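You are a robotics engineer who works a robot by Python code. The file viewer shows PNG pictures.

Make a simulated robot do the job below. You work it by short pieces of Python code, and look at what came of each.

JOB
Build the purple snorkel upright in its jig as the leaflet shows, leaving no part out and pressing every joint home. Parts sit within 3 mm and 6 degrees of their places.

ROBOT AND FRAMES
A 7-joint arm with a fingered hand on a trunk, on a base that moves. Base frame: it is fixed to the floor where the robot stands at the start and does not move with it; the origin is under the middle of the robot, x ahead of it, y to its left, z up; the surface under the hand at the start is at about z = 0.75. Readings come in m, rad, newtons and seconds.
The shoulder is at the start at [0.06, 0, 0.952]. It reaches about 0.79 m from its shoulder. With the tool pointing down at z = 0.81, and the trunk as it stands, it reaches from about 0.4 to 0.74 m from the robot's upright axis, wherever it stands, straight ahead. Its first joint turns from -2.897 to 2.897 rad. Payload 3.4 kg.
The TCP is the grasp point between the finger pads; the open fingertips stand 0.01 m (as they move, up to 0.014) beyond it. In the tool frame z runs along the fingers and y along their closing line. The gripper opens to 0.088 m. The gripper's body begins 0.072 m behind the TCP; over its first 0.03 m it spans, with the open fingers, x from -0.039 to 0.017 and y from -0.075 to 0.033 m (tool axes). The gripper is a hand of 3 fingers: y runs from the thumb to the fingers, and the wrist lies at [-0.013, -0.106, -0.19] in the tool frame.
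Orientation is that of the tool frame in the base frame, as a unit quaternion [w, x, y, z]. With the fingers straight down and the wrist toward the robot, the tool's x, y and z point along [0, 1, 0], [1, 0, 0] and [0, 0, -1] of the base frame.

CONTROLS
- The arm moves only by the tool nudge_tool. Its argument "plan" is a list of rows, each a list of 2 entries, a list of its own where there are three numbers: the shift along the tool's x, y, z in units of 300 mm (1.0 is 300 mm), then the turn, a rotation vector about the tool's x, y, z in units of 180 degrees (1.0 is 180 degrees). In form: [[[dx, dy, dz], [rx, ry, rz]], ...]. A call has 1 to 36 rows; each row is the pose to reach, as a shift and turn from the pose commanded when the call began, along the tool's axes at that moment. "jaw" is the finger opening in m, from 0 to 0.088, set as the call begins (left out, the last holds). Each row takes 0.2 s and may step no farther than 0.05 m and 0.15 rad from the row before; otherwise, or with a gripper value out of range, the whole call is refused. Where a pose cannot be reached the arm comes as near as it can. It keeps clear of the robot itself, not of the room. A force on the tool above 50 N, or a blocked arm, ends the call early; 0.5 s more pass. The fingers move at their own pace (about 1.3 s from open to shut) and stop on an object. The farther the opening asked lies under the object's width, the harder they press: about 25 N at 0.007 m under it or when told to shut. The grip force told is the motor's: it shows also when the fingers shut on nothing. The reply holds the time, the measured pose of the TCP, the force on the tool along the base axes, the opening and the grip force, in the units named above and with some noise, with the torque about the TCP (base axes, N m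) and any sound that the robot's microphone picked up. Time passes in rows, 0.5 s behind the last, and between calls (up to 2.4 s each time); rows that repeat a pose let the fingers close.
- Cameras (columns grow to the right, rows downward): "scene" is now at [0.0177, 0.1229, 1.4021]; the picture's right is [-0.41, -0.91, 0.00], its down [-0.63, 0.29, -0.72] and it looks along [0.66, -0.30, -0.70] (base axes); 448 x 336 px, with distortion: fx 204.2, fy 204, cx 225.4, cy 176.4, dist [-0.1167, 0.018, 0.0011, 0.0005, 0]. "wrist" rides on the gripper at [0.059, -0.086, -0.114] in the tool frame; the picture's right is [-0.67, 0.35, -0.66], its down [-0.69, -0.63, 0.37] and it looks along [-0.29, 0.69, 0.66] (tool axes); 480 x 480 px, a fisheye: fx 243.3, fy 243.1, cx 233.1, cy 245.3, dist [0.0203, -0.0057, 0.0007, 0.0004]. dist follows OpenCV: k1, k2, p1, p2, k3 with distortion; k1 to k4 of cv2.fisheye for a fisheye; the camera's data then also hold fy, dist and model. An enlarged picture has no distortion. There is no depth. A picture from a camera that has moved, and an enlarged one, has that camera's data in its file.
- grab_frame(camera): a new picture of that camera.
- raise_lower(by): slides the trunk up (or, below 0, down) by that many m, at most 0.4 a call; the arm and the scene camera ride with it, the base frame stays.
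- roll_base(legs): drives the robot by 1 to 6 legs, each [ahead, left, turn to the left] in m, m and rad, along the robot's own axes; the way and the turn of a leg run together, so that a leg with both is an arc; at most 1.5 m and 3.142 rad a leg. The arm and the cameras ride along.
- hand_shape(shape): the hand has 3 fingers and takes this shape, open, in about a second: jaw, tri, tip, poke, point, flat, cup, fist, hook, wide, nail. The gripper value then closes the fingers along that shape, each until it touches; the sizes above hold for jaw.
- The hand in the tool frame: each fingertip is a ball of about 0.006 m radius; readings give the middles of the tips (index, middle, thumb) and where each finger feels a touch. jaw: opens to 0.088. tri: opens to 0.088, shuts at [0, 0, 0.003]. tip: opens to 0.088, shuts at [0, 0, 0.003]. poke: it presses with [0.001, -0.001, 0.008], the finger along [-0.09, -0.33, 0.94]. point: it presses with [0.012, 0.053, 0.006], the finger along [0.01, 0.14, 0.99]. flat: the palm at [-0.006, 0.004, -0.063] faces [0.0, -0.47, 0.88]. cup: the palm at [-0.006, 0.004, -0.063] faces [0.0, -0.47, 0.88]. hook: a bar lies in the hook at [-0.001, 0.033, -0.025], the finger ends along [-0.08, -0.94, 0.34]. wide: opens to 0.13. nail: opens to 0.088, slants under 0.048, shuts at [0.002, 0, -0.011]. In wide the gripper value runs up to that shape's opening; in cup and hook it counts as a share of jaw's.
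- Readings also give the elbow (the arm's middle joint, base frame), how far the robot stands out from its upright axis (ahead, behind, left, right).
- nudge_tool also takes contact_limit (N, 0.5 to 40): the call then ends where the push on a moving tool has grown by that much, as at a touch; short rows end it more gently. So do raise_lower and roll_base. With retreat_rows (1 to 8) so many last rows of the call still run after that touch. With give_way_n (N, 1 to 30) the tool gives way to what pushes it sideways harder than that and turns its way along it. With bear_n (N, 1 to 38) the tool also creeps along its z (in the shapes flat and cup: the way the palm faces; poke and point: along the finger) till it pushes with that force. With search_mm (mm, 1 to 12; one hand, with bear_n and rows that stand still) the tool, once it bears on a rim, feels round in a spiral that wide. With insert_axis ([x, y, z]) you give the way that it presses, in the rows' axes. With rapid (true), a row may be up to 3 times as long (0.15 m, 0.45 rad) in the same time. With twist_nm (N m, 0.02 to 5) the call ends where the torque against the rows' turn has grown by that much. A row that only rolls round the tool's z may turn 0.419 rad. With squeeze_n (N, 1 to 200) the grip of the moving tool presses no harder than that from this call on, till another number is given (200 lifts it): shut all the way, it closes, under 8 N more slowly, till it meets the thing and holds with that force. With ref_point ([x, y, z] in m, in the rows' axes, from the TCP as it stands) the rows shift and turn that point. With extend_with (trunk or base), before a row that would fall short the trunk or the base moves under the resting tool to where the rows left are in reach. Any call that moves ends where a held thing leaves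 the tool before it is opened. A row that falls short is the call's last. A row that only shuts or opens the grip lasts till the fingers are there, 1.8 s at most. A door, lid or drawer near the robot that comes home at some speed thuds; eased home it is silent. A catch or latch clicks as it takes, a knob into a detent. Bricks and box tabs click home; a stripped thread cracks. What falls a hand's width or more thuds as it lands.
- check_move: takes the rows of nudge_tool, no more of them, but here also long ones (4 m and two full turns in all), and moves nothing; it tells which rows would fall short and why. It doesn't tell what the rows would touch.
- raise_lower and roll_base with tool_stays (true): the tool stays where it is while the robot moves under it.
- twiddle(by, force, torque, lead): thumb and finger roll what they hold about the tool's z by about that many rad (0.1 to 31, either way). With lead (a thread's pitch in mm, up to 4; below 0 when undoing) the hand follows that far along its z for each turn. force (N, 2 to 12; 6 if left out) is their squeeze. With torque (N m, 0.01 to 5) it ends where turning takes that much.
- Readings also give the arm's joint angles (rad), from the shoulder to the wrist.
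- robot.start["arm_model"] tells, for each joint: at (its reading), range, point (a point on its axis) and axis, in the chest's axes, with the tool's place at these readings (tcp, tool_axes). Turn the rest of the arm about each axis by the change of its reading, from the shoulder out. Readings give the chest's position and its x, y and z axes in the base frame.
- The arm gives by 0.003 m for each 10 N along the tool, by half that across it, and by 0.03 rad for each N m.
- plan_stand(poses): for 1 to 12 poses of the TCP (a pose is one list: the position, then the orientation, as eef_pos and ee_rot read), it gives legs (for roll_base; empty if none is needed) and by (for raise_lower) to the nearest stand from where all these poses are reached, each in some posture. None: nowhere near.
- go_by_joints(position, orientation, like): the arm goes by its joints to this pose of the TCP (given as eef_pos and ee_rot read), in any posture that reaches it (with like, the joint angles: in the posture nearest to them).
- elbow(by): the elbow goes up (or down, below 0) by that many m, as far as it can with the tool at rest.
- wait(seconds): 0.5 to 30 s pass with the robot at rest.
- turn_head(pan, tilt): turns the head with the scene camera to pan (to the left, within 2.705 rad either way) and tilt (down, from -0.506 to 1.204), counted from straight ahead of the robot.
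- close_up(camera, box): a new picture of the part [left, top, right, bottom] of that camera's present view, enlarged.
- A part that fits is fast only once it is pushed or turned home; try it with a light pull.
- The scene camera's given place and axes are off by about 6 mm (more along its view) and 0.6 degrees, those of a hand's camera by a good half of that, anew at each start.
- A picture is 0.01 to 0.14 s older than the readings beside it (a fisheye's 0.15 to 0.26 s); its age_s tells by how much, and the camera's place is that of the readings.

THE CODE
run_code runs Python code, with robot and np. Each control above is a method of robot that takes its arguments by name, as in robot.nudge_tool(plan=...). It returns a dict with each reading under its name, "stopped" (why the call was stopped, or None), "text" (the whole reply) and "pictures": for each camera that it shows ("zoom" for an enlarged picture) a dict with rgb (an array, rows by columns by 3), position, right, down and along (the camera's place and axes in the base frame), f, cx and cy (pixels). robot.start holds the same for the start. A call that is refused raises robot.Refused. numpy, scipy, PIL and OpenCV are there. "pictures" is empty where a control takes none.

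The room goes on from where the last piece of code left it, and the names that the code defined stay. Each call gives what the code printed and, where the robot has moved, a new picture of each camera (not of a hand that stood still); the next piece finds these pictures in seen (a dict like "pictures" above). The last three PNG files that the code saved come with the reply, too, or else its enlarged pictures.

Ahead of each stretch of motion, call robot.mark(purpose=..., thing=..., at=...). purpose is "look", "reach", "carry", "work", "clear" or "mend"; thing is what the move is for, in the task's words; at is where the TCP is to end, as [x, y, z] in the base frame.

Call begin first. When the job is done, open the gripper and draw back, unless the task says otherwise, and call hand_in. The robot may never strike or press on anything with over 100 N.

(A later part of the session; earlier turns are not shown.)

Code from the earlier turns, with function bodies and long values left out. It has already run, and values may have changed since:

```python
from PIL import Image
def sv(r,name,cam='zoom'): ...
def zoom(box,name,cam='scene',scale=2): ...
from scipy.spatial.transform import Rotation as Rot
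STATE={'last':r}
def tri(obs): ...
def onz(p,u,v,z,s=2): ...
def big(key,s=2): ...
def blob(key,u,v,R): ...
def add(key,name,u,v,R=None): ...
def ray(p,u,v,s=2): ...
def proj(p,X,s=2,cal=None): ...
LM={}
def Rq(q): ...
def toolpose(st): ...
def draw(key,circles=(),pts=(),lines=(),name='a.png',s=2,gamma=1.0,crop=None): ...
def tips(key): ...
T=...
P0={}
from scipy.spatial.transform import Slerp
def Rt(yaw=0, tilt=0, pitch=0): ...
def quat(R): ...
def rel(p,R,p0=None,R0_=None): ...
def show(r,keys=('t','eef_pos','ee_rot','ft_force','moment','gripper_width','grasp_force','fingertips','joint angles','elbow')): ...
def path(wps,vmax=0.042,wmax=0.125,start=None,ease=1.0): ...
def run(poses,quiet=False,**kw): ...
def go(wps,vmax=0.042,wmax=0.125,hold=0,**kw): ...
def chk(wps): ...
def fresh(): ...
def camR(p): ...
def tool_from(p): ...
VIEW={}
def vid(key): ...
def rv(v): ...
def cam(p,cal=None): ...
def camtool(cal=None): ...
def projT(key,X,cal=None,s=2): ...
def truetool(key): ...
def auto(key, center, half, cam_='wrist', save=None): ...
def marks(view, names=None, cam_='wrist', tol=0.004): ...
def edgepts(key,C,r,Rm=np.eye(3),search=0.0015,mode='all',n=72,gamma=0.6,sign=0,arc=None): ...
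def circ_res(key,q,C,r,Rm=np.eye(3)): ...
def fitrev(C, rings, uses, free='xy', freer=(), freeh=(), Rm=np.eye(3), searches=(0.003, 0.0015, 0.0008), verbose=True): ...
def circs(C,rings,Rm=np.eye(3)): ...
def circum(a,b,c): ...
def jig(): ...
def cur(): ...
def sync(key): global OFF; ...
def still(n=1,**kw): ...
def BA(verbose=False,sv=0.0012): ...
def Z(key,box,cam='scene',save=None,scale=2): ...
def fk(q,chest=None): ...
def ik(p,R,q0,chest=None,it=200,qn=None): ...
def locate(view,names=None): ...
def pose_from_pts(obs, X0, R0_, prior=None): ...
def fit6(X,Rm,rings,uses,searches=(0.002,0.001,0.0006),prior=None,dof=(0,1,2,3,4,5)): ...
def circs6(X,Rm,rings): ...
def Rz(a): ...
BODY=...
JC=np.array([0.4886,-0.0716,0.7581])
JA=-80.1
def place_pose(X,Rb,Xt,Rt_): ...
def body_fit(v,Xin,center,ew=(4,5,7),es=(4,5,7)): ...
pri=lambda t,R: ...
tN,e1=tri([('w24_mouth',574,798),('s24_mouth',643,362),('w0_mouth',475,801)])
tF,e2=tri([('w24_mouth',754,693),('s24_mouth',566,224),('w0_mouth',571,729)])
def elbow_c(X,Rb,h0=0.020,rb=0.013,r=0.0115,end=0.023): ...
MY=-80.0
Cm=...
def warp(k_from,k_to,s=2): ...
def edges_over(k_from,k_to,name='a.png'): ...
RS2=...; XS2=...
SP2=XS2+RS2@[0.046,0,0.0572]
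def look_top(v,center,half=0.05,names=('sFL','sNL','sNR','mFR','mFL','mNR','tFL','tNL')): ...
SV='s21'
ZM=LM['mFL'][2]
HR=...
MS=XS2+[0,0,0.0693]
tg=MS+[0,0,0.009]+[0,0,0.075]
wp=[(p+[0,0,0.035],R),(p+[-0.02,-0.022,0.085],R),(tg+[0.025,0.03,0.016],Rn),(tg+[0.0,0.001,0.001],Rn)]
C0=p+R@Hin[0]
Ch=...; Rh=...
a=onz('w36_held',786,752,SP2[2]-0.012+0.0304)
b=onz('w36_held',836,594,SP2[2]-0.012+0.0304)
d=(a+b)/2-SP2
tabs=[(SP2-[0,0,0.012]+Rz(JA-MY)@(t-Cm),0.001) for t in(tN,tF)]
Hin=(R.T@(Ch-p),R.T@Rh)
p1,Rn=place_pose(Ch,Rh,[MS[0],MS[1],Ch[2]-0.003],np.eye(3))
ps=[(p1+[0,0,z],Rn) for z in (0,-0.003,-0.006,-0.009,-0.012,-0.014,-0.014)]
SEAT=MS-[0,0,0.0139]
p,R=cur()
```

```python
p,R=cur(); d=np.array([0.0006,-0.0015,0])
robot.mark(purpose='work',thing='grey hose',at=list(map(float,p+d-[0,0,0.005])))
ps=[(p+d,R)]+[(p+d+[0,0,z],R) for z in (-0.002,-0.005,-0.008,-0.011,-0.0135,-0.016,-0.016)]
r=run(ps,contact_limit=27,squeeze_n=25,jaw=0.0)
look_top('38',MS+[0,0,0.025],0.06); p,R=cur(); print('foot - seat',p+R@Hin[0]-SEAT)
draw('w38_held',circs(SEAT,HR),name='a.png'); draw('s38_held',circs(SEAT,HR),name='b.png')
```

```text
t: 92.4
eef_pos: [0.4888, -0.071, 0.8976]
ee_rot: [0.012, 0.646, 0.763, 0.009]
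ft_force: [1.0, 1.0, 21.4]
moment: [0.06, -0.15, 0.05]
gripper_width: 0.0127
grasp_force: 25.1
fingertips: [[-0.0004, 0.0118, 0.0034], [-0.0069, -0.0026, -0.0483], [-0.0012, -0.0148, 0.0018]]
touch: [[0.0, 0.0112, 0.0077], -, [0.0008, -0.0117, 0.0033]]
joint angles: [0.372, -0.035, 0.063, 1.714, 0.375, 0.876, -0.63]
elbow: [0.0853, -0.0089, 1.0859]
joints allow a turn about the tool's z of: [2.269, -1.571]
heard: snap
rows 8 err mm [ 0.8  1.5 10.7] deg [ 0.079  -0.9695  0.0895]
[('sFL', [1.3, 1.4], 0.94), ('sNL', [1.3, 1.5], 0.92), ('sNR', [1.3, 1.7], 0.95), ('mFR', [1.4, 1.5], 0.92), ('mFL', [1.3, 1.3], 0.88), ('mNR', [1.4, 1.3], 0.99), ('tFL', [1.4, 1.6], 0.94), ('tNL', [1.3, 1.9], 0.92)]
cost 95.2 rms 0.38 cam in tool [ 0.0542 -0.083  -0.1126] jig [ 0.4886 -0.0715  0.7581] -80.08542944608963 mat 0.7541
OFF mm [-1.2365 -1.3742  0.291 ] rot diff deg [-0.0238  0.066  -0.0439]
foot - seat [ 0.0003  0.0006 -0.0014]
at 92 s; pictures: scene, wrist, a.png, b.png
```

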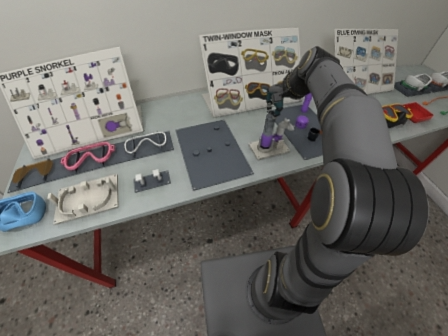

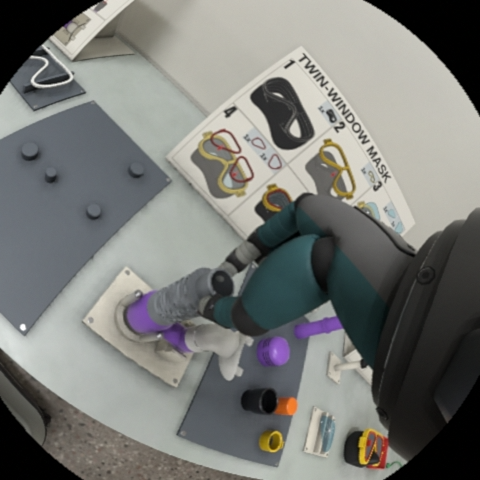

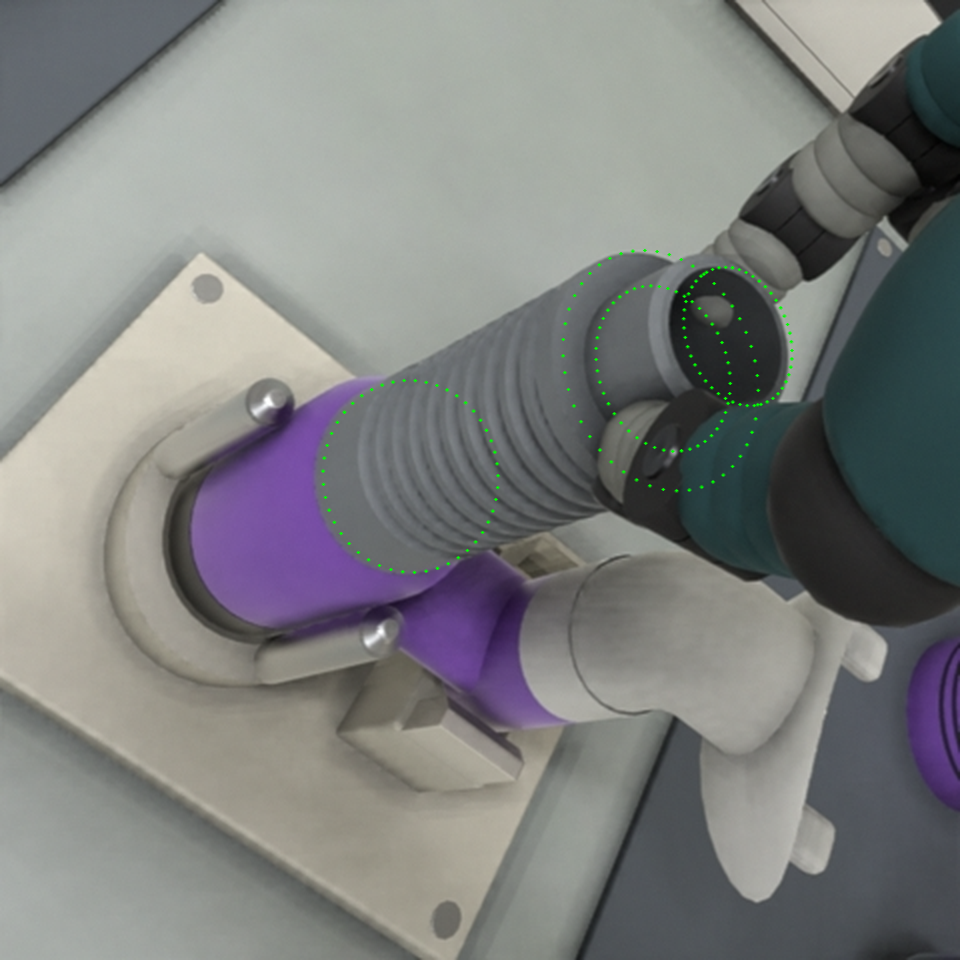

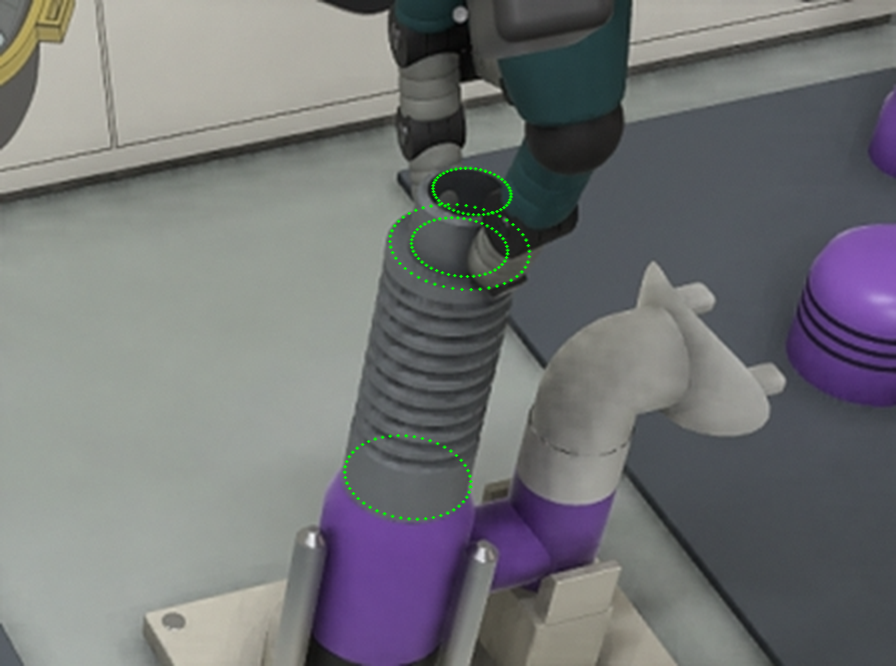

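```python
Xt,e=tri(T['tube']); print(Xt,e)
auto('w36_tube',[Xt[0],Xt[1],0.83],0.09) if False else None
auto('s38_tube',[Xt[0],Xt[1],0.835],0.095,cam_='scene'); auto('w38_tube',[Xt[0],Xt[1],0.80],0.065)
TR=[[0.0005,0.014],[0.018,0.014],[0.060,0.0152],[0.159,0.0106],[0.1585,0.0128]]
draw('s38_tube',circs([Xt[0],Xt[1],ZM],TR),name='a.png'); draw('w38_tube',circs([Xt[0],Xt[1],ZM],TR),name='b.png')
q0=np.array(STATE['last']['joint angles'])
for dz in(-0.06,0,0.05,0.1):
    print('trunk',dz)
    for nm,p,R in [('tube',[0.6735,-0.295,0.905],Rt(-25)),('tube up',[0.6735,-0.295,0.935],Rt(-25)),('tubeJ',[0.489,-0.0715,1.065],Rt(-5)),('hous',[0.514,-0.262,0.785],Rt(-20)),('dome',[0.595,-0.252,0.775],Rt(-20)),('top',[0.489,-0.0715,1.13],Rt(0))]:
        q,e,s=ik(p,R,q0,[0,0,0.9514+dz]); print('  ',nm,q.round(2),round(e,4),round(s,3))
print(robot.plan_stand(poses=[[0.6735,-0.295,0.905]+quat(Rt(-25)),[0.6735,-0.295,0.94]+quat(Rt(-25)),[0.489,-0.0715,1.065]+quat(Rt(-5))])['text'])
```

```text
[ 0.6737 -0.2955  0.9136] [0.28, 0.28]
trunk -0.06
   tube [ 0.46  1.16 -0.17  0.14  0.19  1.16 -0.05] 0.0288 0.009
   tube up [ 0.45  1.07 -0.17  0.22  0.19  1.15 -0.05] 0.0377 0.002
   tubeJ [ 0.35  0.    0.12  1.34  0.09  1.16 -0.15] 0.0 0.09
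   hous [ 0.53  0.44 -0.09  1.7   0.47  0.41 -0.62] 0.0 0.068
   dome [ 0.41  0.7  -0.11  1.33  0.32  0.49 -0.35] 0.0 0.084
   top [ 0.34  0.16  0.11  0.92  0.13  1.43 -0.22] 0.0 0.061
trunk 0
   tube [ 0.44  1.16 -0.19  0.31  0.22  1.01 -0.07] 0.0147 0.007
   tube up [ 0.44  1.13 -0.18  0.27  0.21  1.07 -0.06] 0.0214 0.003
   tubeJ [ 0.36 -0.05  0.12  1.6   0.11  0.96 -0.18] 0.0 0.101
   hous [ 0.58  0.56 -0.02  1.74  0.63  0.27 -0.81] 0.0 0.055
   dome [ 0.42  0.8  -0.1   1.37  0.41  0.36 -0.45] 0.0 0.076
   top [ 0.36  0.02  0.1   1.3   0.16  1.19 -0.26] 0.0 0.088
trunk 0.05
   tube [ 0.43  1.24 -0.22  0.32  0.26  0.94 -0.08] 0.0062 0.007
   tube up [ 0.43  1.18 -0.2   0.34  0.24  0.97 -0.08] 0.0106 0.01
   tubeJ [ 0.36 -0.06  0.12  1.77  0.13  0.8  -0.21] 0.0 0.094
   hous [ 0.68  0.68  0.1   1.73  0.77  0.14 -1.  ] 0.0 0.046
   dome [ 0.44  0.9  -0.07  1.36  0.5   0.27 -0.56] 0.0 0.068
   top [ 0.36 -0.03  0.1   1.53  0.18  1.02 -0.3 ] 0.0 0.1
trunk 0.1
   tube [ 0.44  1.37 -0.22  0.24  0.26  0.89 -0.08] 0.0008 0.0
   tube up [ 0.45  1.35 -0.23  0.18  0.27  0.97 -0.07] 0.0036 0.006
   tubeJ [ 0.36 -0.04  0.12  1.91  0.15  0.64 -0.24] 0.0 0.078
   hous [ 0.82  0.83  0.27  1.7   0.86  0.01 -1.2 ] 0.0 0.04
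   dome [ 0.46  1.03 -0.03  1.32  0.59  0.19 -0.67] 0.0 0.061
   top [ 0.36 -0.05  0.1   1.71  0.21  0.86 -0.34] 0.0 0.099
legs: [[0.15, 0.0, 0.0]]
by: 0.2
at 92 s; pictures: scene, wrist, a.png, b.png
```

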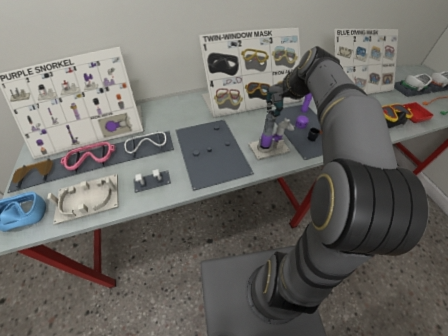

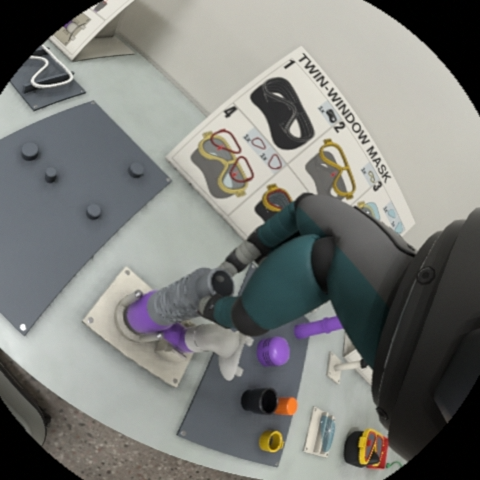

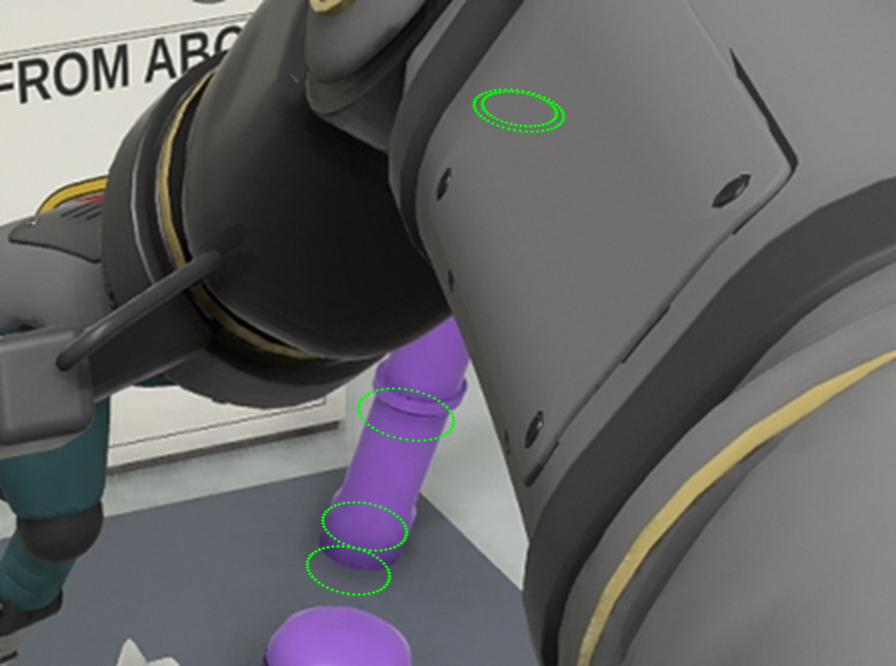

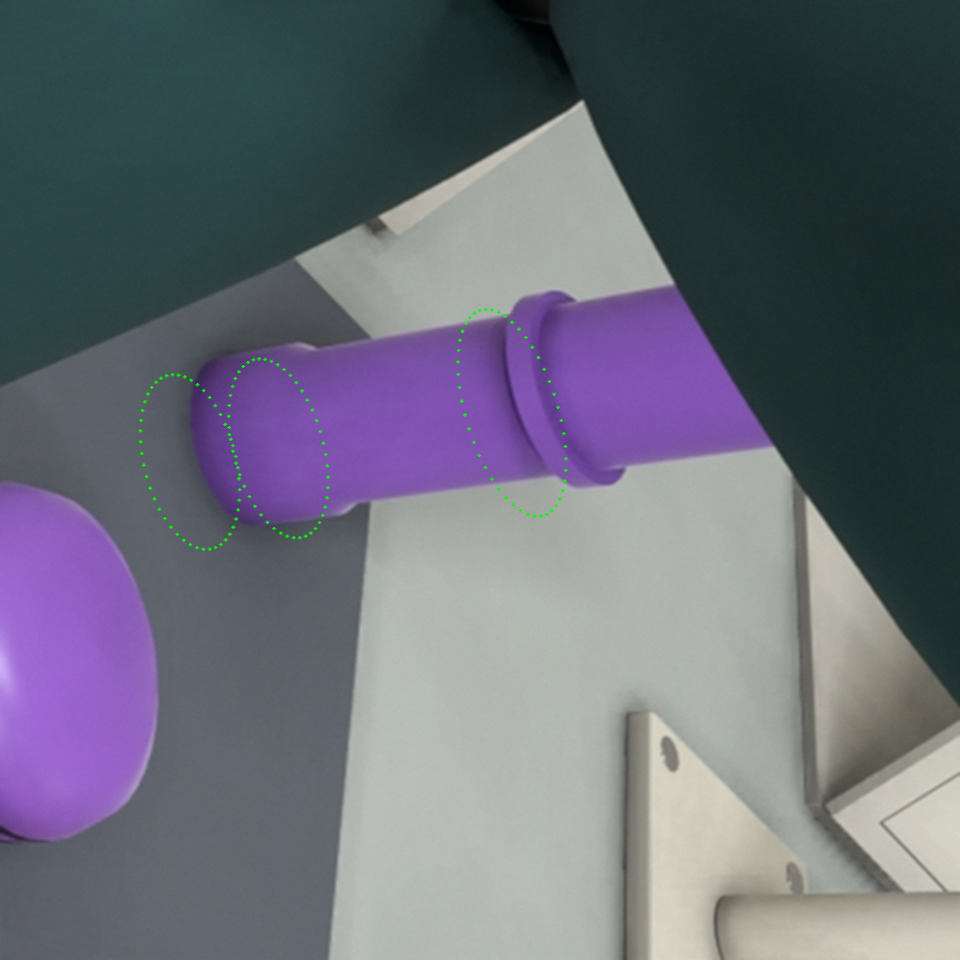

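```python
Xb=onz('s2_right',368,272,ZM); print(Xb)
auto('s38_tubeb',[0.686,-0.302,0.79],0.05,cam_='scene')
TR=[[0.0005,0.0135],[0.063,0.0152],[0.066,0.0128],[0.150,0.0106]]
Xt2,e=tri([('s2_right',441,68),('w0_tip',479,153)]); print(Xt2,e)
TR[3][0]=Xt2[2]-ZM
CT,TR,_=fitrev([0.684,-0.301,ZM],TR,[(k,i,'near') for k in('w38_tube','s38_tubeb','s2_tube','w0_tube') for i in(0,1,2)]+[('s2_tube',3,'all'),('w0_tip',3,'all')],free='xy',freer=(0,1,2,3),freeh=(1,2,3),searches=(0.003,0.002,0.001,0.0007))
draw('s2_tube',circs(CT,TR),name='a.png'); draw('w38_tube',circs(CT,TR),name='b.png')
Z('s38_floor',[190,170,350,335],save='c.png');
```

```text
[ 0.6925 -0.3101  0.754 ]
[ 0.6897 -0.3065  0.9013] [0.38, 0.38]
C [ 0.6869 -0.3053  0.754 ] rings [[0.5, 14.2], [59.9, 14.6], [64.2, 14.9], [148.5, 11.9]] axis [0. 0. 1.] med mm [(32, 0.08), (32, 0.08), (32, 0.12), (32, 0.13), (32, 0.06), (32, 0.13), (32, 0.37), (32, 0.17), (32, 0.19), (32, 0.1), (32, 0.1), (32, 0.09), (72, 0.47), (72, 0.75)]
at 92 s; pictures: a.png, b.png, c.png
```

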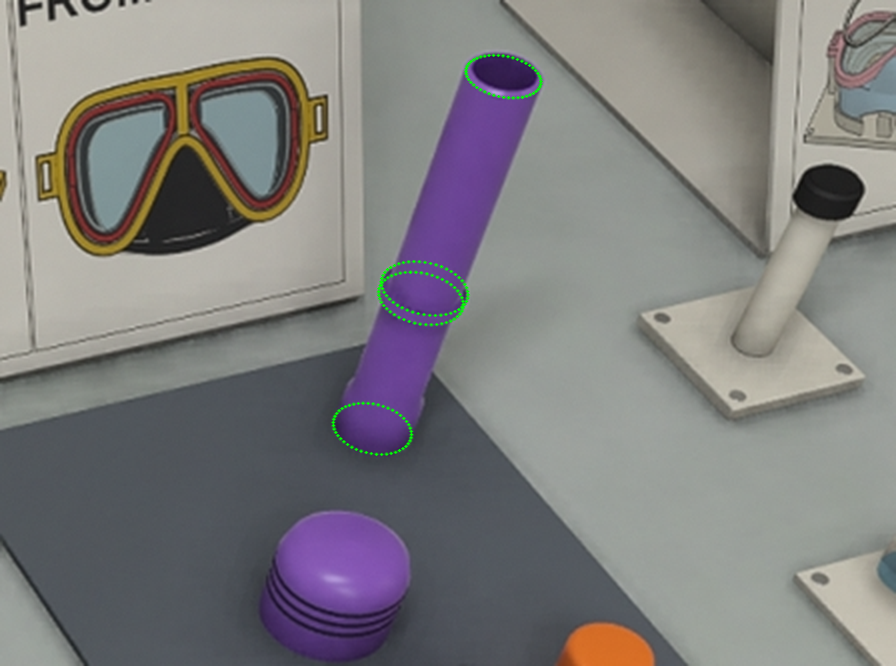

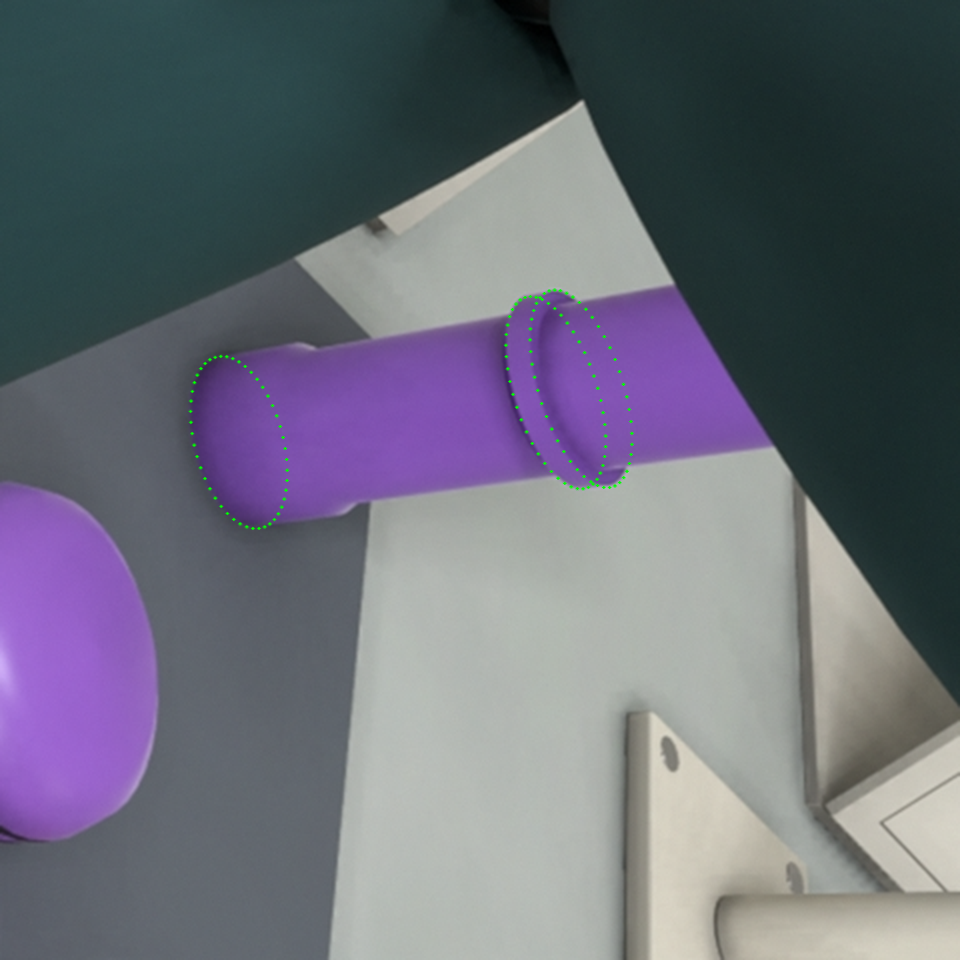

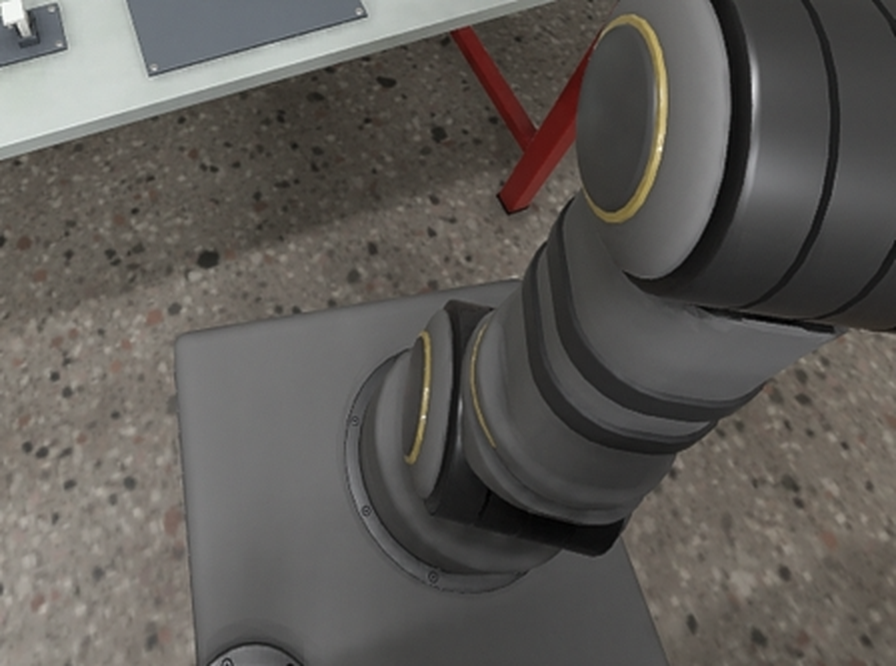

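```python
VIEW['s38']=VIEW[SV]
print('foot',onz('s38_floor',513,210,0.0),'edge',onz('s38_floor',0,140,0.752),onz('s38_floor',480,8,0.752))
for z in (0.3,0.5,0.6,0.66,0.7): print(z,onz('s38_floor',178,337,z),onz('s38_floor',520,280,z),onz('s38_floor',625,545,z))
for bx,by,dz in((0.04,-0.15,-0.06),(0.05,-0.15,-0.09),(0.05,-0.15,-0.03)):
    print('base',bx,by,dz)
    for nm,p,R in [('tube',[0.687,-0.305,0.897],Rt(-15)),('tube up',[0.687,-0.305,0.94],Rt(-15)),('tubeJ',[0.489,-0.0715,1.055],Rt(10)),('hous',[0.514,-0.262,0.785],Rt(-15)),('dome',[0.595,-0.252,0.775],Rt(-10)),('top',[0.489,-0.0715,1.12],Rt(10))]:
        q,e,s=ik(p,R,q0,[bx,by,0.9514+dz]); print('  ',nm,q.round(2),round(e,4),round(s,3))
```

```text
foot [ 0.47   -0.3919  0.    ] edge [0.3123 0.2999 0.752 ] [ 0.3808 -0.1091  0.752 ]
0.3 [0.2671 0.2065 0.3   ] [ 0.2682 -0.2381  0.3   ] [-0.0173 -0.2464  0.3   ]
0.5 [0.2142 0.1935 0.5   ] [ 0.2151 -0.158   0.5   ] [-0.0106 -0.1645  0.5   ]
0.6 [0.1878 0.187  0.6   ] [ 0.1886 -0.1179  0.6   ] [-0.0073 -0.1236  0.6   ]
0.66 [0.1719 0.1831 0.66  ] [ 0.1726 -0.0939  0.66  ] [-0.0053 -0.099   0.66  ]
0.7 [0.1614 0.1806 0.7   ] [ 0.162  -0.0779  0.7   ] [-0.0039 -0.0827  0.7   ]
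base 0.04 -0.15 -0.06
   tube [ 0.26  0.67 -0.05  0.97  0.06  0.85 -0.04] 0.0 0.064
   tube up [ 0.27  0.7  -0.04  0.78  0.04  1.01 -0.03] 0.0 0.048
   tubeJ [ 0.24 -0.18  0.34  1.55  0.11  1.11 -0.08] 0.0 0.094
   hous [ 0.36  0.11  0.05  2.16  0.09  0.23 -0.12] 0.0 0.032
   dome [ 0.24  0.38 -0.    1.82  0.14  0.3  -0.19] 0.0 0.058
   top [ 0.22 -0.06  0.36  1.21  0.04  1.34 -0.03] 0.0 0.077
base 0.05 -0.15 -0.09
   tube [ 0.27  0.63 -0.03  0.94  0.05  0.93 -0.04] 0.0 0.061
   tube up [ 0.28  0.68 -0.03  0.71  0.04  1.1  -0.04] 0.0 0.042
   tubeJ [ 0.25 -0.17  0.34  1.45  0.1   1.21 -0.07] 0.0 0.09
   hous [ 0.41  0.01  0.1   2.16  0.09  0.33 -0.13] 0.0 0.042
   dome [ 0.27  0.29  0.02  1.84  0.11  0.37 -0.16] 0.0 0.059
   top [ 0.21 -0.02  0.37  1.05  0.01  1.46 -0.01] 0.0 0.066
base 0.05 -0.15 -0.03
   tube [ 0.26  0.62 -0.05  1.14  0.07  0.73 -0.06] 0.0 0.077
   tube up [ 0.27  0.62 -0.04  1.01  0.05  0.87 -0.05] 0.0 0.067
   tubeJ [ 0.25 -0.25  0.34  1.71  0.14  1.02 -0.1 ] 0.0 0.099
   hous [ 0.34  0.15  0.03  2.22  0.22  0.13 -0.26] 0.0 0.023
   dome [ 0.25  0.41 -0.    1.89  0.23  0.2  -0.28] 0.0 0.051
   top [ 0.24 -0.17  0.34  1.42  0.1   1.23 -0.06] 0.0 0.089
at 92 s; pictures: none, as the robot has not moved
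```

```python
Cc_,e=tri(T['clip']); print(Cc_,e)
tb,e=tri([('s2_small',718,428),('w0_small',533,815)]); d=tb-Cc_; print(tb,e,np.degrees(np.arctan2(d[1],d[0])),np.hypot(*d[:2]))
def track(poses,q,chest,n=12):
    out=[]; p0,R0_=fk(q,chest)[:2]; worst=0; smin=9
    for p,R in poses:
        sl=Slerp([0,1],Rot.from_matrix([R0_,R]))
        for t in np.linspace(0,1,n+1)[1:]:
            q,e,s=ik(p0+t*(np.array(p)-p0),sl(t).as_matrix(),q,chest,it=40); worst=max(worst,e); smin=min(smin,s)
        out.append((q.round(2),round(worst,4),round(smin,3),fk(q,chest)[2][5].round(2))); p0,R0_=np.array(p),R; worst=0; smin=9
    return out
for ch in([0.05,-0.15,0.8614],[0.05,-0.15,0.92]):
  for psi in(15,30):
    print(ch,psi); qq=ik([0.489,-0.0715,1.055],Rt(10),q0,ch)[0]
    for o in track([([0.48,-0.329,0.83],Rt(psi,35)),([0.48,-0.329,0.767],Rt(psi,35)),([0.47,-0.30,0.95],Rt(psi-50,35)),([0.46,-0.2,1.09],Rt(psi-110,35)),([0.489,-0.0715,1.065],Rt(psi-180,35)),([0.489,-0.0715,0.965],Rt(psi-180,35))],qq,ch): print('   ',*o)
```

```text
[ 0.4804 -0.3297  0.7734] [0.37, 0.37]
[ 0.4837 -0.3533  0.7701] [0.07, 0.07] -81.88896037381565 0.02386924645935581
[0.05, -0.15, 0.8614] 15
    [ 0.61  0.46 -0.28  1.57  0.96  1.46 -1.21] 0.0 0.098 [ 0.41 -0.47  0.98]
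    [ 0.62  0.56 -0.26  1.64  1.    1.37 -1.34] 0.0 0.11 [ 0.41 -0.47  0.92]
    [ 0.51 -0.27 -0.2   2.02  0.7   0.83 -0.23] 0.0 0.1 [ 0.31 -0.34  1.1 ]
    [ 1.27 -0.67  0.8   1.58  0.02  1.3   1.47] 0.0 0.092 [ 0.35 -0.08  1.24]
    [ 2.36 -0.91  1.64  0.34  0.08  1.99  2.46] 0.2498 0.002 [0.51 0.09 1.2 ]
    [ 2.48 -0.99  2.08  0.27  0.07  2.01  2.85] 0.2495 0.0 [0.55 0.1  1.14]
[0.05, -0.15, 0.8614] 30
    [ 0.63  0.6  -0.22  1.35  0.88  1.65 -1.29] 0.0 0.098 [ 0.45 -0.49  0.98]
    [ 0.64  0.69 -0.21  1.42  0.89  1.54 -1.4 ] 0.0 0.099 [ 0.45 -0.49  0.92]
    [ 0.51 -0.12 -0.26  1.88  0.83  1.07 -0.52] 0.0 0.105 [ 0.33 -0.38  1.1 ]
    [ 1.07 -0.63  0.63  1.68  0.09  1.16  1.22] 0.0 0.099 [ 0.32 -0.12  1.24]
    [ 2.33 -0.89  1.62  0.34  0.08  2.01  2.32] 0.2005 0.004 [0.49 0.1  1.21]
    [ 2.02 -0.87  1.79  0.98  0.    2.01  2.62] 0.1963 0.002 [0.52 0.09 1.11]
[0.05, -0.15, 0.92] 15
    [ 0.59  0.56 -0.3   1.64  1.02  1.38 -1.34] 0.0 0.104 [ 0.41 -0.47  0.98]
    [ 0.61  0.69 -0.27  1.66  1.07  1.3  -1.47] 0.0 0.111 [ 0.41 -0.47  0.92]
    [ 0.45 -0.23 -0.26  2.18  0.83  0.69 -0.43] 0.0 0.082 [ 0.31 -0.34  1.1 ]
    [ 1.3  -0.84  0.81  1.83  0.17  1.15  1.42] 0.0 0.077 [ 0.35 -0.08  1.24]
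    [ 2.41 -0.95  1.82  0.33  0.14  2.01  2.69] 0.2387 0.002 [0.53 0.1  1.23]
    [ 2.21 -0.87  2.12  0.95  0.02  2.01  3.  ] 0.2431 0.001 [0.56 0.07 1.12]
[0.05, -0.15, 0.92] 30
    [ 0.61  0.68 -0.24  1.42  0.91  1.56 -1.4 ] 0.0 0.101 [ 0.45 -0.49  0.98]
    [ 0.62  0.8  -0.23  1.44  0.93  1.47 -1.51] 0.0 0.101 [ 0.45 -0.49  0.92]
    [ 0.48 -0.08 -0.31  2.03  0.93  0.96 -0.7 ] 0.0 0.106 [ 0.33 -0.38  1.1 ]
    [ 1.11 -0.77  0.66  1.93  0.21  1.01  1.17] 0.0 0.09 [ 0.32 -0.12  1.24]
    [ 2.18 -0.93  1.65  0.67  0.1   2.01  2.46] 0.1107 0.038 [0.52 0.09 1.22]
    [ 1.93 -0.89  1.83  1.2   0.04  1.96  2.73] 0.0908 0.046 [0.52 0.08 1.11]
at 92 s; pictures: none, as the robot has not moved
```

```python
for ch in([0.05,-0.15,0.8614],[0.05,-0.15,0.92],[0.05,-0.15,0.97]):
  for psi,th in((-125,32),(-135,32)):
    print(ch,psi); qq=ik([0.489,-0.0715,1.055],Rt(10),q0,ch)[0]
    for o in track([([0.46,-0.25,1.03],Rt(psi/2,th/2)),([0.48,-0.329,0.83],Rt(psi,th)),([0.48,-0.329,0.767],Rt(psi,th)),([0.47,-0.31,0.95],Rt(psi+50,th)),([0.48,-0.2,1.07],Rt(psi+130,th)),([0.489,-0.0715,1.065],Rt(psi+180,th)),([0.489,-0.0715,0.965],Rt(psi+180,th))],qq,ch): print('   ',*o)
```

```text
[0.05, -0.15, 0.8614] -125
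    [ 0.66 -0.37  0.36  1.72 -0.18  1.13  0.92] 0.0 0.093 [ 0.35 -0.19  1.21]
    [ 1.12  0.19  1.1   2.03 -1.07  1.27  2.83] 0.0 0.058 [ 0.45 -0.18  0.98]
    [ 0.83  0.31  0.82  2.1  -1.19  1.2   3.  ] 0.0082 0.069 [ 0.45 -0.18  0.92]
    [ 0.57 -0.42  0.16  2.12 -0.25  0.65  1.24] 0.0 0.072 [ 0.34 -0.24  1.1 ]
    [-0.19 -0.04 -0.72  1.38  0.74  1.48 -0.37] 0.0 0.073 [ 0.38 -0.32  1.22]
    [-0.15  0.43 -0.57  0.86  1.13  2.01 -0.71] 0.0001 0.055 [ 0.52 -0.22  1.22]
    [-0.28  0.31 -0.58  1.36  0.97  1.75 -1.  ] 0.0 0.06 [ 0.52 -0.22  1.12]
[0.05, -0.15, 0.8614] -135
    [ 0.69 -0.36  0.41  1.71 -0.23  1.17  1.04] 0.0 0.093 [ 0.36 -0.18  1.21]
    [ 0.96  0.31  1.    1.92 -1.07  1.46  2.96] 0.0 0.065 [ 0.48 -0.18  0.98]
    [ 0.26  0.31  0.21  1.99 -0.97  1.21  3.  ] 0.0083 0.086 [ 0.48 -0.18  0.92]
    [ 0.23 -0.38 -0.02  2.1  -0.64  0.81  1.72] 0.0 0.1 [ 0.35 -0.21  1.1 ]
    [-0.83 -0.35 -1.01  1.49  0.27  1.22  0.01] 0.0 0.059 [ 0.36 -0.3   1.22]
    [-2.14 -0.51 -1.79  1.05  0.25  1.6  -0.31] 0.0 0.033 [ 0.49 -0.23  1.22]
    [-1.9  -0.49 -1.71  1.49  0.31  1.33 -0.53] 0.0 0.056 [ 0.49 -0.23  1.12]
[0.05, -0.15, 0.92] -125
    [ 0.75 -0.44  0.43  1.95 -0.12  0.95  0.92] 0.0 0.101 [ 0.35 -0.19  1.21]
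    [ 2.12 -0.53  1.89  2.1  -0.46  0.77  2.54] 0.0 0.049 [ 0.45 -0.18  0.98]
    [ 2.26 -0.7   2.05  2.13 -0.38  0.61  2.62] 0.0 0.088 [ 0.45 -0.18  0.92]
    [ 0.71 -0.4   0.28  2.29 -0.25  0.45  1.28] 0.0 0.05 [ 0.34 -0.24  1.1 ]
    [-0.35 -0.13 -0.82  1.63  0.69  1.3  -0.47] 0.0 0.072 [ 0.38 -0.32  1.22]
    [-0.34  0.36 -0.72  1.19  1.05  1.88 -0.92] 0.0 0.073 [ 0.52 -0.22  1.22]
    [-0.4   0.35 -0.72  1.53  1.    1.66 -1.16] 0.0 0.079 [ 0.52 -0.22  1.12]
[0.05, -0.15, 0.92] -135
    [ 0.8  -0.43  0.49  1.94 -0.17  0.99  1.04] 0.0 0.101 [ 0.36 -0.18  1.21]
    [ 2.24 -0.58  1.99  1.98 -0.38  0.93  2.61] 0.0 0.037 [ 0.48 -0.18  0.98]
    [ 2.34 -0.74  2.12  2.01 -0.3   0.78  2.68] 0.0 0.096 [ 0.48 -0.18  0.92]
    [ 0.9  -0.41  0.52  2.26 -0.37  0.54  1.59] 0.0 0.046 [ 0.35 -0.21  1.1 ]
    [-0.22 -0.24 -0.63  1.73  0.56  1.14 -0.27] 0.0 0.077 [ 0.36 -0.3   1.22]
    [-0.34  0.22 -0.64  1.34  0.96  1.69 -0.8 ] 0.0 0.085 [ 0.49 -0.23  1.22]
    [-0.36  0.22 -0.63  1.66  0.96  1.48 -1.04] 0.0 0.087 [ 0.49 -0.23  1.12]
[0.05, -0.15, 0.97] -125
    [ 0.83 -0.46  0.51  2.12 -0.09  0.8   0.93] 0.0 0.097 [ 0.35 -0.19  1.21]
    [ 2.15 -0.8   1.9   2.13 -0.14  0.61  2.4 ] 0.0 0.07 [ 0.45 -0.18  0.98]
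    [ 2.26 -0.95  2.07  2.11 -0.06  0.48  2.47] 0.0 0.114 [ 0.45 -0.18  0.92]
    [ 0.85 -0.34  0.43  2.4  -0.32  0.27  1.39] 0.0 0.046 [ 0.34 -0.24  1.1 ]
    [-0.72 -0.25 -1.11  1.8   0.56  1.11 -0.48] 0.0 0.051 [ 0.38 -0.32  1.22]
    [-0.62  0.45 -1.1   1.39  1.17  1.87 -1.1 ] 0.0 0.022 [ 0.52 -0.22  1.22]
    [-0.64  0.53 -1.06  1.64  1.19  1.71 -1.35] 0.0 0.079 [ 0.52 -0.22  1.12]
[0.05, -0.15, 0.97] -135
    [ 0.88 -0.47  0.58  2.1  -0.13  0.83  1.06] 0.0 0.097 [ 0.36 -0.18  1.21]
    [ 2.22 -0.84  1.96  2.01 -0.1   0.79  2.49] 0.0 0.069 [ 0.48 -0.18  0.98]
    [ 2.32 -0.98  2.1   1.99 -0.02  0.67  2.56] 0.0 0.113 [ 0.48 -0.18  0.92]
    [ 1.12 -0.4   0.75  2.37 -0.4   0.36  1.69] 0.0 0.057 [ 0.35 -0.21  1.1 ]
    [-0.43 -0.31 -0.8   1.9   0.51  0.98 -0.31] 0.0 0.058 [ 0.36 -0.3   1.22]
    [-0.59  0.25 -0.93  1.52  1.01  1.63 -0.96] 0.0 0.065 [ 0.49 -0.23  1.22]
    [-0.57  0.33 -0.89  1.77  1.08  1.47 -1.21] 0.0 0.081 [ 0.49 -0.23  1.12]
at 92 s; pictures: none, as the robot has not moved
```

```python
p,R=cur()
robot.mark(purpose='clear',thing='grey hose',at=list(map(float,p+[0,0,0.055])))
r=run([(p+[0,0,0.006],R),(p+[0,0,0.0115],R)],quiet=True); print(r['ft_force'])
p,R=cur(); r=run([(p,R)],jaw=0.042,quiet=True); print(r['gripper_width'],r['ft_force'],r.get('touch'))
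r=robot.raise_lower(by=0.05); STATE['last']=r; print(r['eef_pos'],r['stopped'])
robot.mark(purpose='reach',thing='purple tube',at=[0.687,-0.305,0.893])
r=robot.roll_base(legs=[[0.05,-0.15,0.0]]); STATE['last']=r; print(r['text'])
```

```text
[0.7, -0.1, 0.3]
0.0431 [0.1, -0.6, -0.8] None
[0.4884, -0.0723, 0.9473] None
t: 97.2
eef_pos: [0.5367, -0.2216, 0.9489]
ee_rot: [0.005, 0.646, 0.763, 0.007]
ft_force: [0.4, -0.1, 0.0]
moment: [-0.02, -0.04, 0.01]
gripper_width: 0.043
grasp_force: 0.0
shape: tip
fingertips: [[0.0, 0.0274, 0.0039], [-0.0066, -0.0034, -0.04], [-0.0004, -0.0281, 0.0017]]
joint angles: [0.368, -0.031, 0.058, 1.7, 0.37, 0.902, -0.62]
elbow: [0.1325, -0.1579, 1.1312]
trunk travel left (down, up): [-0.345, 0.245]
robot x, y, heading: [0.0457, -0.1531, -0.0]
stands out: [0.531, 0.268, 0.281, 0.281]
chest position: [0.0497, -0.1495, 0.8725]
chest axes: [[1.0, 0.0023, 0.0007], [-0.0023, 1.0, -0.001], [-0.0007, 0.001, 1.0]]
head pan, tilt: [-0.15, 0.92]
at 97 s; pictures: scene, wrist
```

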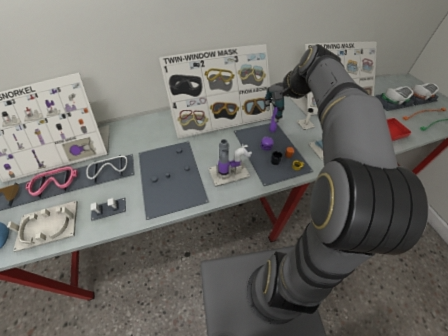

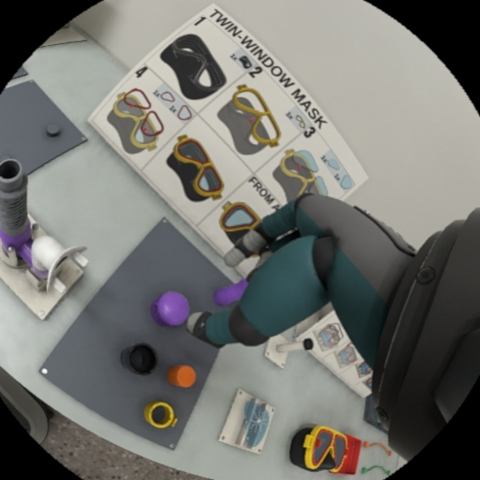

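```python
marks('w39'); marks('s39',cam_='scene'); BA(); SV='s39'; print(VIEW['w39']*1e3,VIEW['s39']*1e3)
ZM=LM['mFL'][2]
for k in('dome','housing','float','clip'): P0[k],e=tri(T[k])
for k in('dome','housing','float','clip'):
    c=[P0[k][0],P0[k][1],0.77]; auto('w39_'+k,c,0.036); auto('s39_'+k,c,0.05,cam_='scene')
sync('w39_dome')
auto('s39_jig',[JC[0],JC[1]-0.015,0.84],0.1,cam_='scene'); auto('w39_jig',[JC[0],JC[1]-0.015,0.83],0.08)
KS=lambda k:('w39_'+k,'s39_'+k,'w0_small','s2_small')
CLR=[[0.0005,0.0173],[0.0196,0.0132],[0.0192,0.0172]]
CC,CLR,_=fitrev([P0['clip'][0],P0['clip'][1],ZM],CLR,[(k,i,m) for k in KS('clip') for i,m in((0,'near'),(1,'all'),(2,'far'))],free='xy',freer=(0,1,2),freeh=(1,2),searches=(0.0015,0.001,0.0007))
HOR=[[0.0005,0.016],[0.0386,0.0158],[0.038,0.0188]]
CHO,HOR,_=fitrev([P0['housing'][0],P0['housing'][1],ZM],HOR,[(k,i,m) for k in KS('housing') for i,m in((0,'near'),(1,'all'),(2,'far'))],free='xy',freer=(0,1,2),freeh=(1,2),searches=(0.0015,0.001,0.0007))
FR=[[0.001,0.014],[0.030,0.014]]
CF,FR,_=fitrev([P0['float'][0],P0['float'][1],ZM],FR,[(k,i,m) for k in KS('float') for i,m in((0,'near'),(1,'far'))],free='xy',freer=(0,1),freeh=(1,),searches=(0.0015,0.001,0.0007))
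DR=[[0.0005,0.0225],[0.027,0.022]]
CD,DR,_=fitrev([P0['dome'][0],P0['dome'][1],ZM],DR,[(k,i,m) for k in KS('dome') for i,m in((0,'near'),(1,'far'))],free='xy',freer=(0,1),freeh=(1,),searches=(0.002,0.001,0.0007))
ims=[]
for k,c in(('clip',circs(CC,CLR)),('housing',circs(CHO,HOR)),('float',circs(CF,FR)),('dome',circs(CD,DR))):
    draw('w39_'+k,c,name='t.png',gamma=0.7); ims.append(Image.open('t.png').resize((600,600)))
M=Image.new('RGB',(1200,1200)); [M.paste(im,(600*(i%2),600*(i//2))) for i,im in enumerate(ims)]; M.save('a.png')
draw('s39_jig',circs(SEAT,HR),name='b.png'); draw('w39_jig',circs(SEAT,HR),name='c.png')
```

```text
[('mFL', [-2.9, 2.6], 0.89), ('mFR', [-2.5, 3.3], 0.92), ('rFL', [-2.0, 3.3], 0.86), ('rNL', [-2.7, 3.2], 0.99), ('tFL', [-2.0, 2.1], 0.95), ('tNL', [-2.4, 2.0], 0.95)]
[('mFL', [0.3, -0.2], 0.9), ('mFR', [0.2, -0.4], 0.86), ('mNL', [0.2, -0.2], 0.96), ('mNR', [0.3, -0.3], 0.94), ('rFL', [0.1, -0.5], 0.85), ('rNL', [0.3, -0.4], 0.91), ('rNR', [0.2, -0.5], 0.87), ('sFL', [0.3, -0.3], 0.96), ('sNL', [0.3, -0.2], 0.97), ('sNR', [0.3, -0.3], 0.97), ('tFL', [0.1, -0.2], 0.95), ('tNL', [0.3, -0.3], 0.96), ('uF', [0.1, -0.2], 0.84), ('uN', [0.2, -0.2], 0.91)]
cost 105.7 rms 0.38 cam in tool [ 0.0542 -0.083  -0.1126] jig [ 0.4885 -0.0714  0.7583] -80.09892546066668 mat 0.7542
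[ 2.7393  1.9208  2.9328  1.278  -0.9601  1.7594] [-0.3416  0.4076 -0.0484  0.1968  0.0257  0.0108]
OFF mm [ 2.4698 -3.3656 -0.8835] rot diff deg [0.0816 0.1386 0.0978]
C [ 0.4819 -0.3319  0.7542] rings [[0.5, 17.5], [15.1, 13.0], [16.2, 16.4]] axis [0. 0. 1.] med mm [(30, 0.79), (72, 0.06), (35, 0.05), (31, 0.03), (72, 0.06), (34, 0.02), (31, 0.01), (72, 0.19), (34, 0.1), (32, 0.21), (72, 0.02), (33, 0.01)]
C [ 0.5156 -0.2625  0.7542] rings [[0.5, 16.0], [37.0, 15.9], [36.8, 18.9]] axis [0. 0. 1.] med mm [(27, 0.03), (72, 0.07), (36, 0.1), (31, 0.01), (72, 0.04), (33, 0.16), (31, 0.11), (72, 0.22), (34, 0.15), (32, 0.0), (72, 0.01), (33, 0.28)]
C [ 0.5396 -0.322   0.7542] rings [[1.0, 13.4], [29.2, 13.6]] axis [0. 0. 1.] med mm [(31, 0.09), (35, 0.08), (32, 0.03), (33, 0.02), (31, 0.07), (33, 0.2), (32, 0.15), (33, 0.04)]
C [ 0.5966 -0.2526  0.7542] rings [[0.5, 22.4], [30.4, 20.5]] axis [0. 0. 1.] med mm [(29, 0.21), (35, 0.1), (31, 0.09), (33, 0.07), (31, 0.11), (34, 0.09), (32, 0.01), (33, 0.07)]
at 97 s; pictures: a.png, b.png, c.png
```

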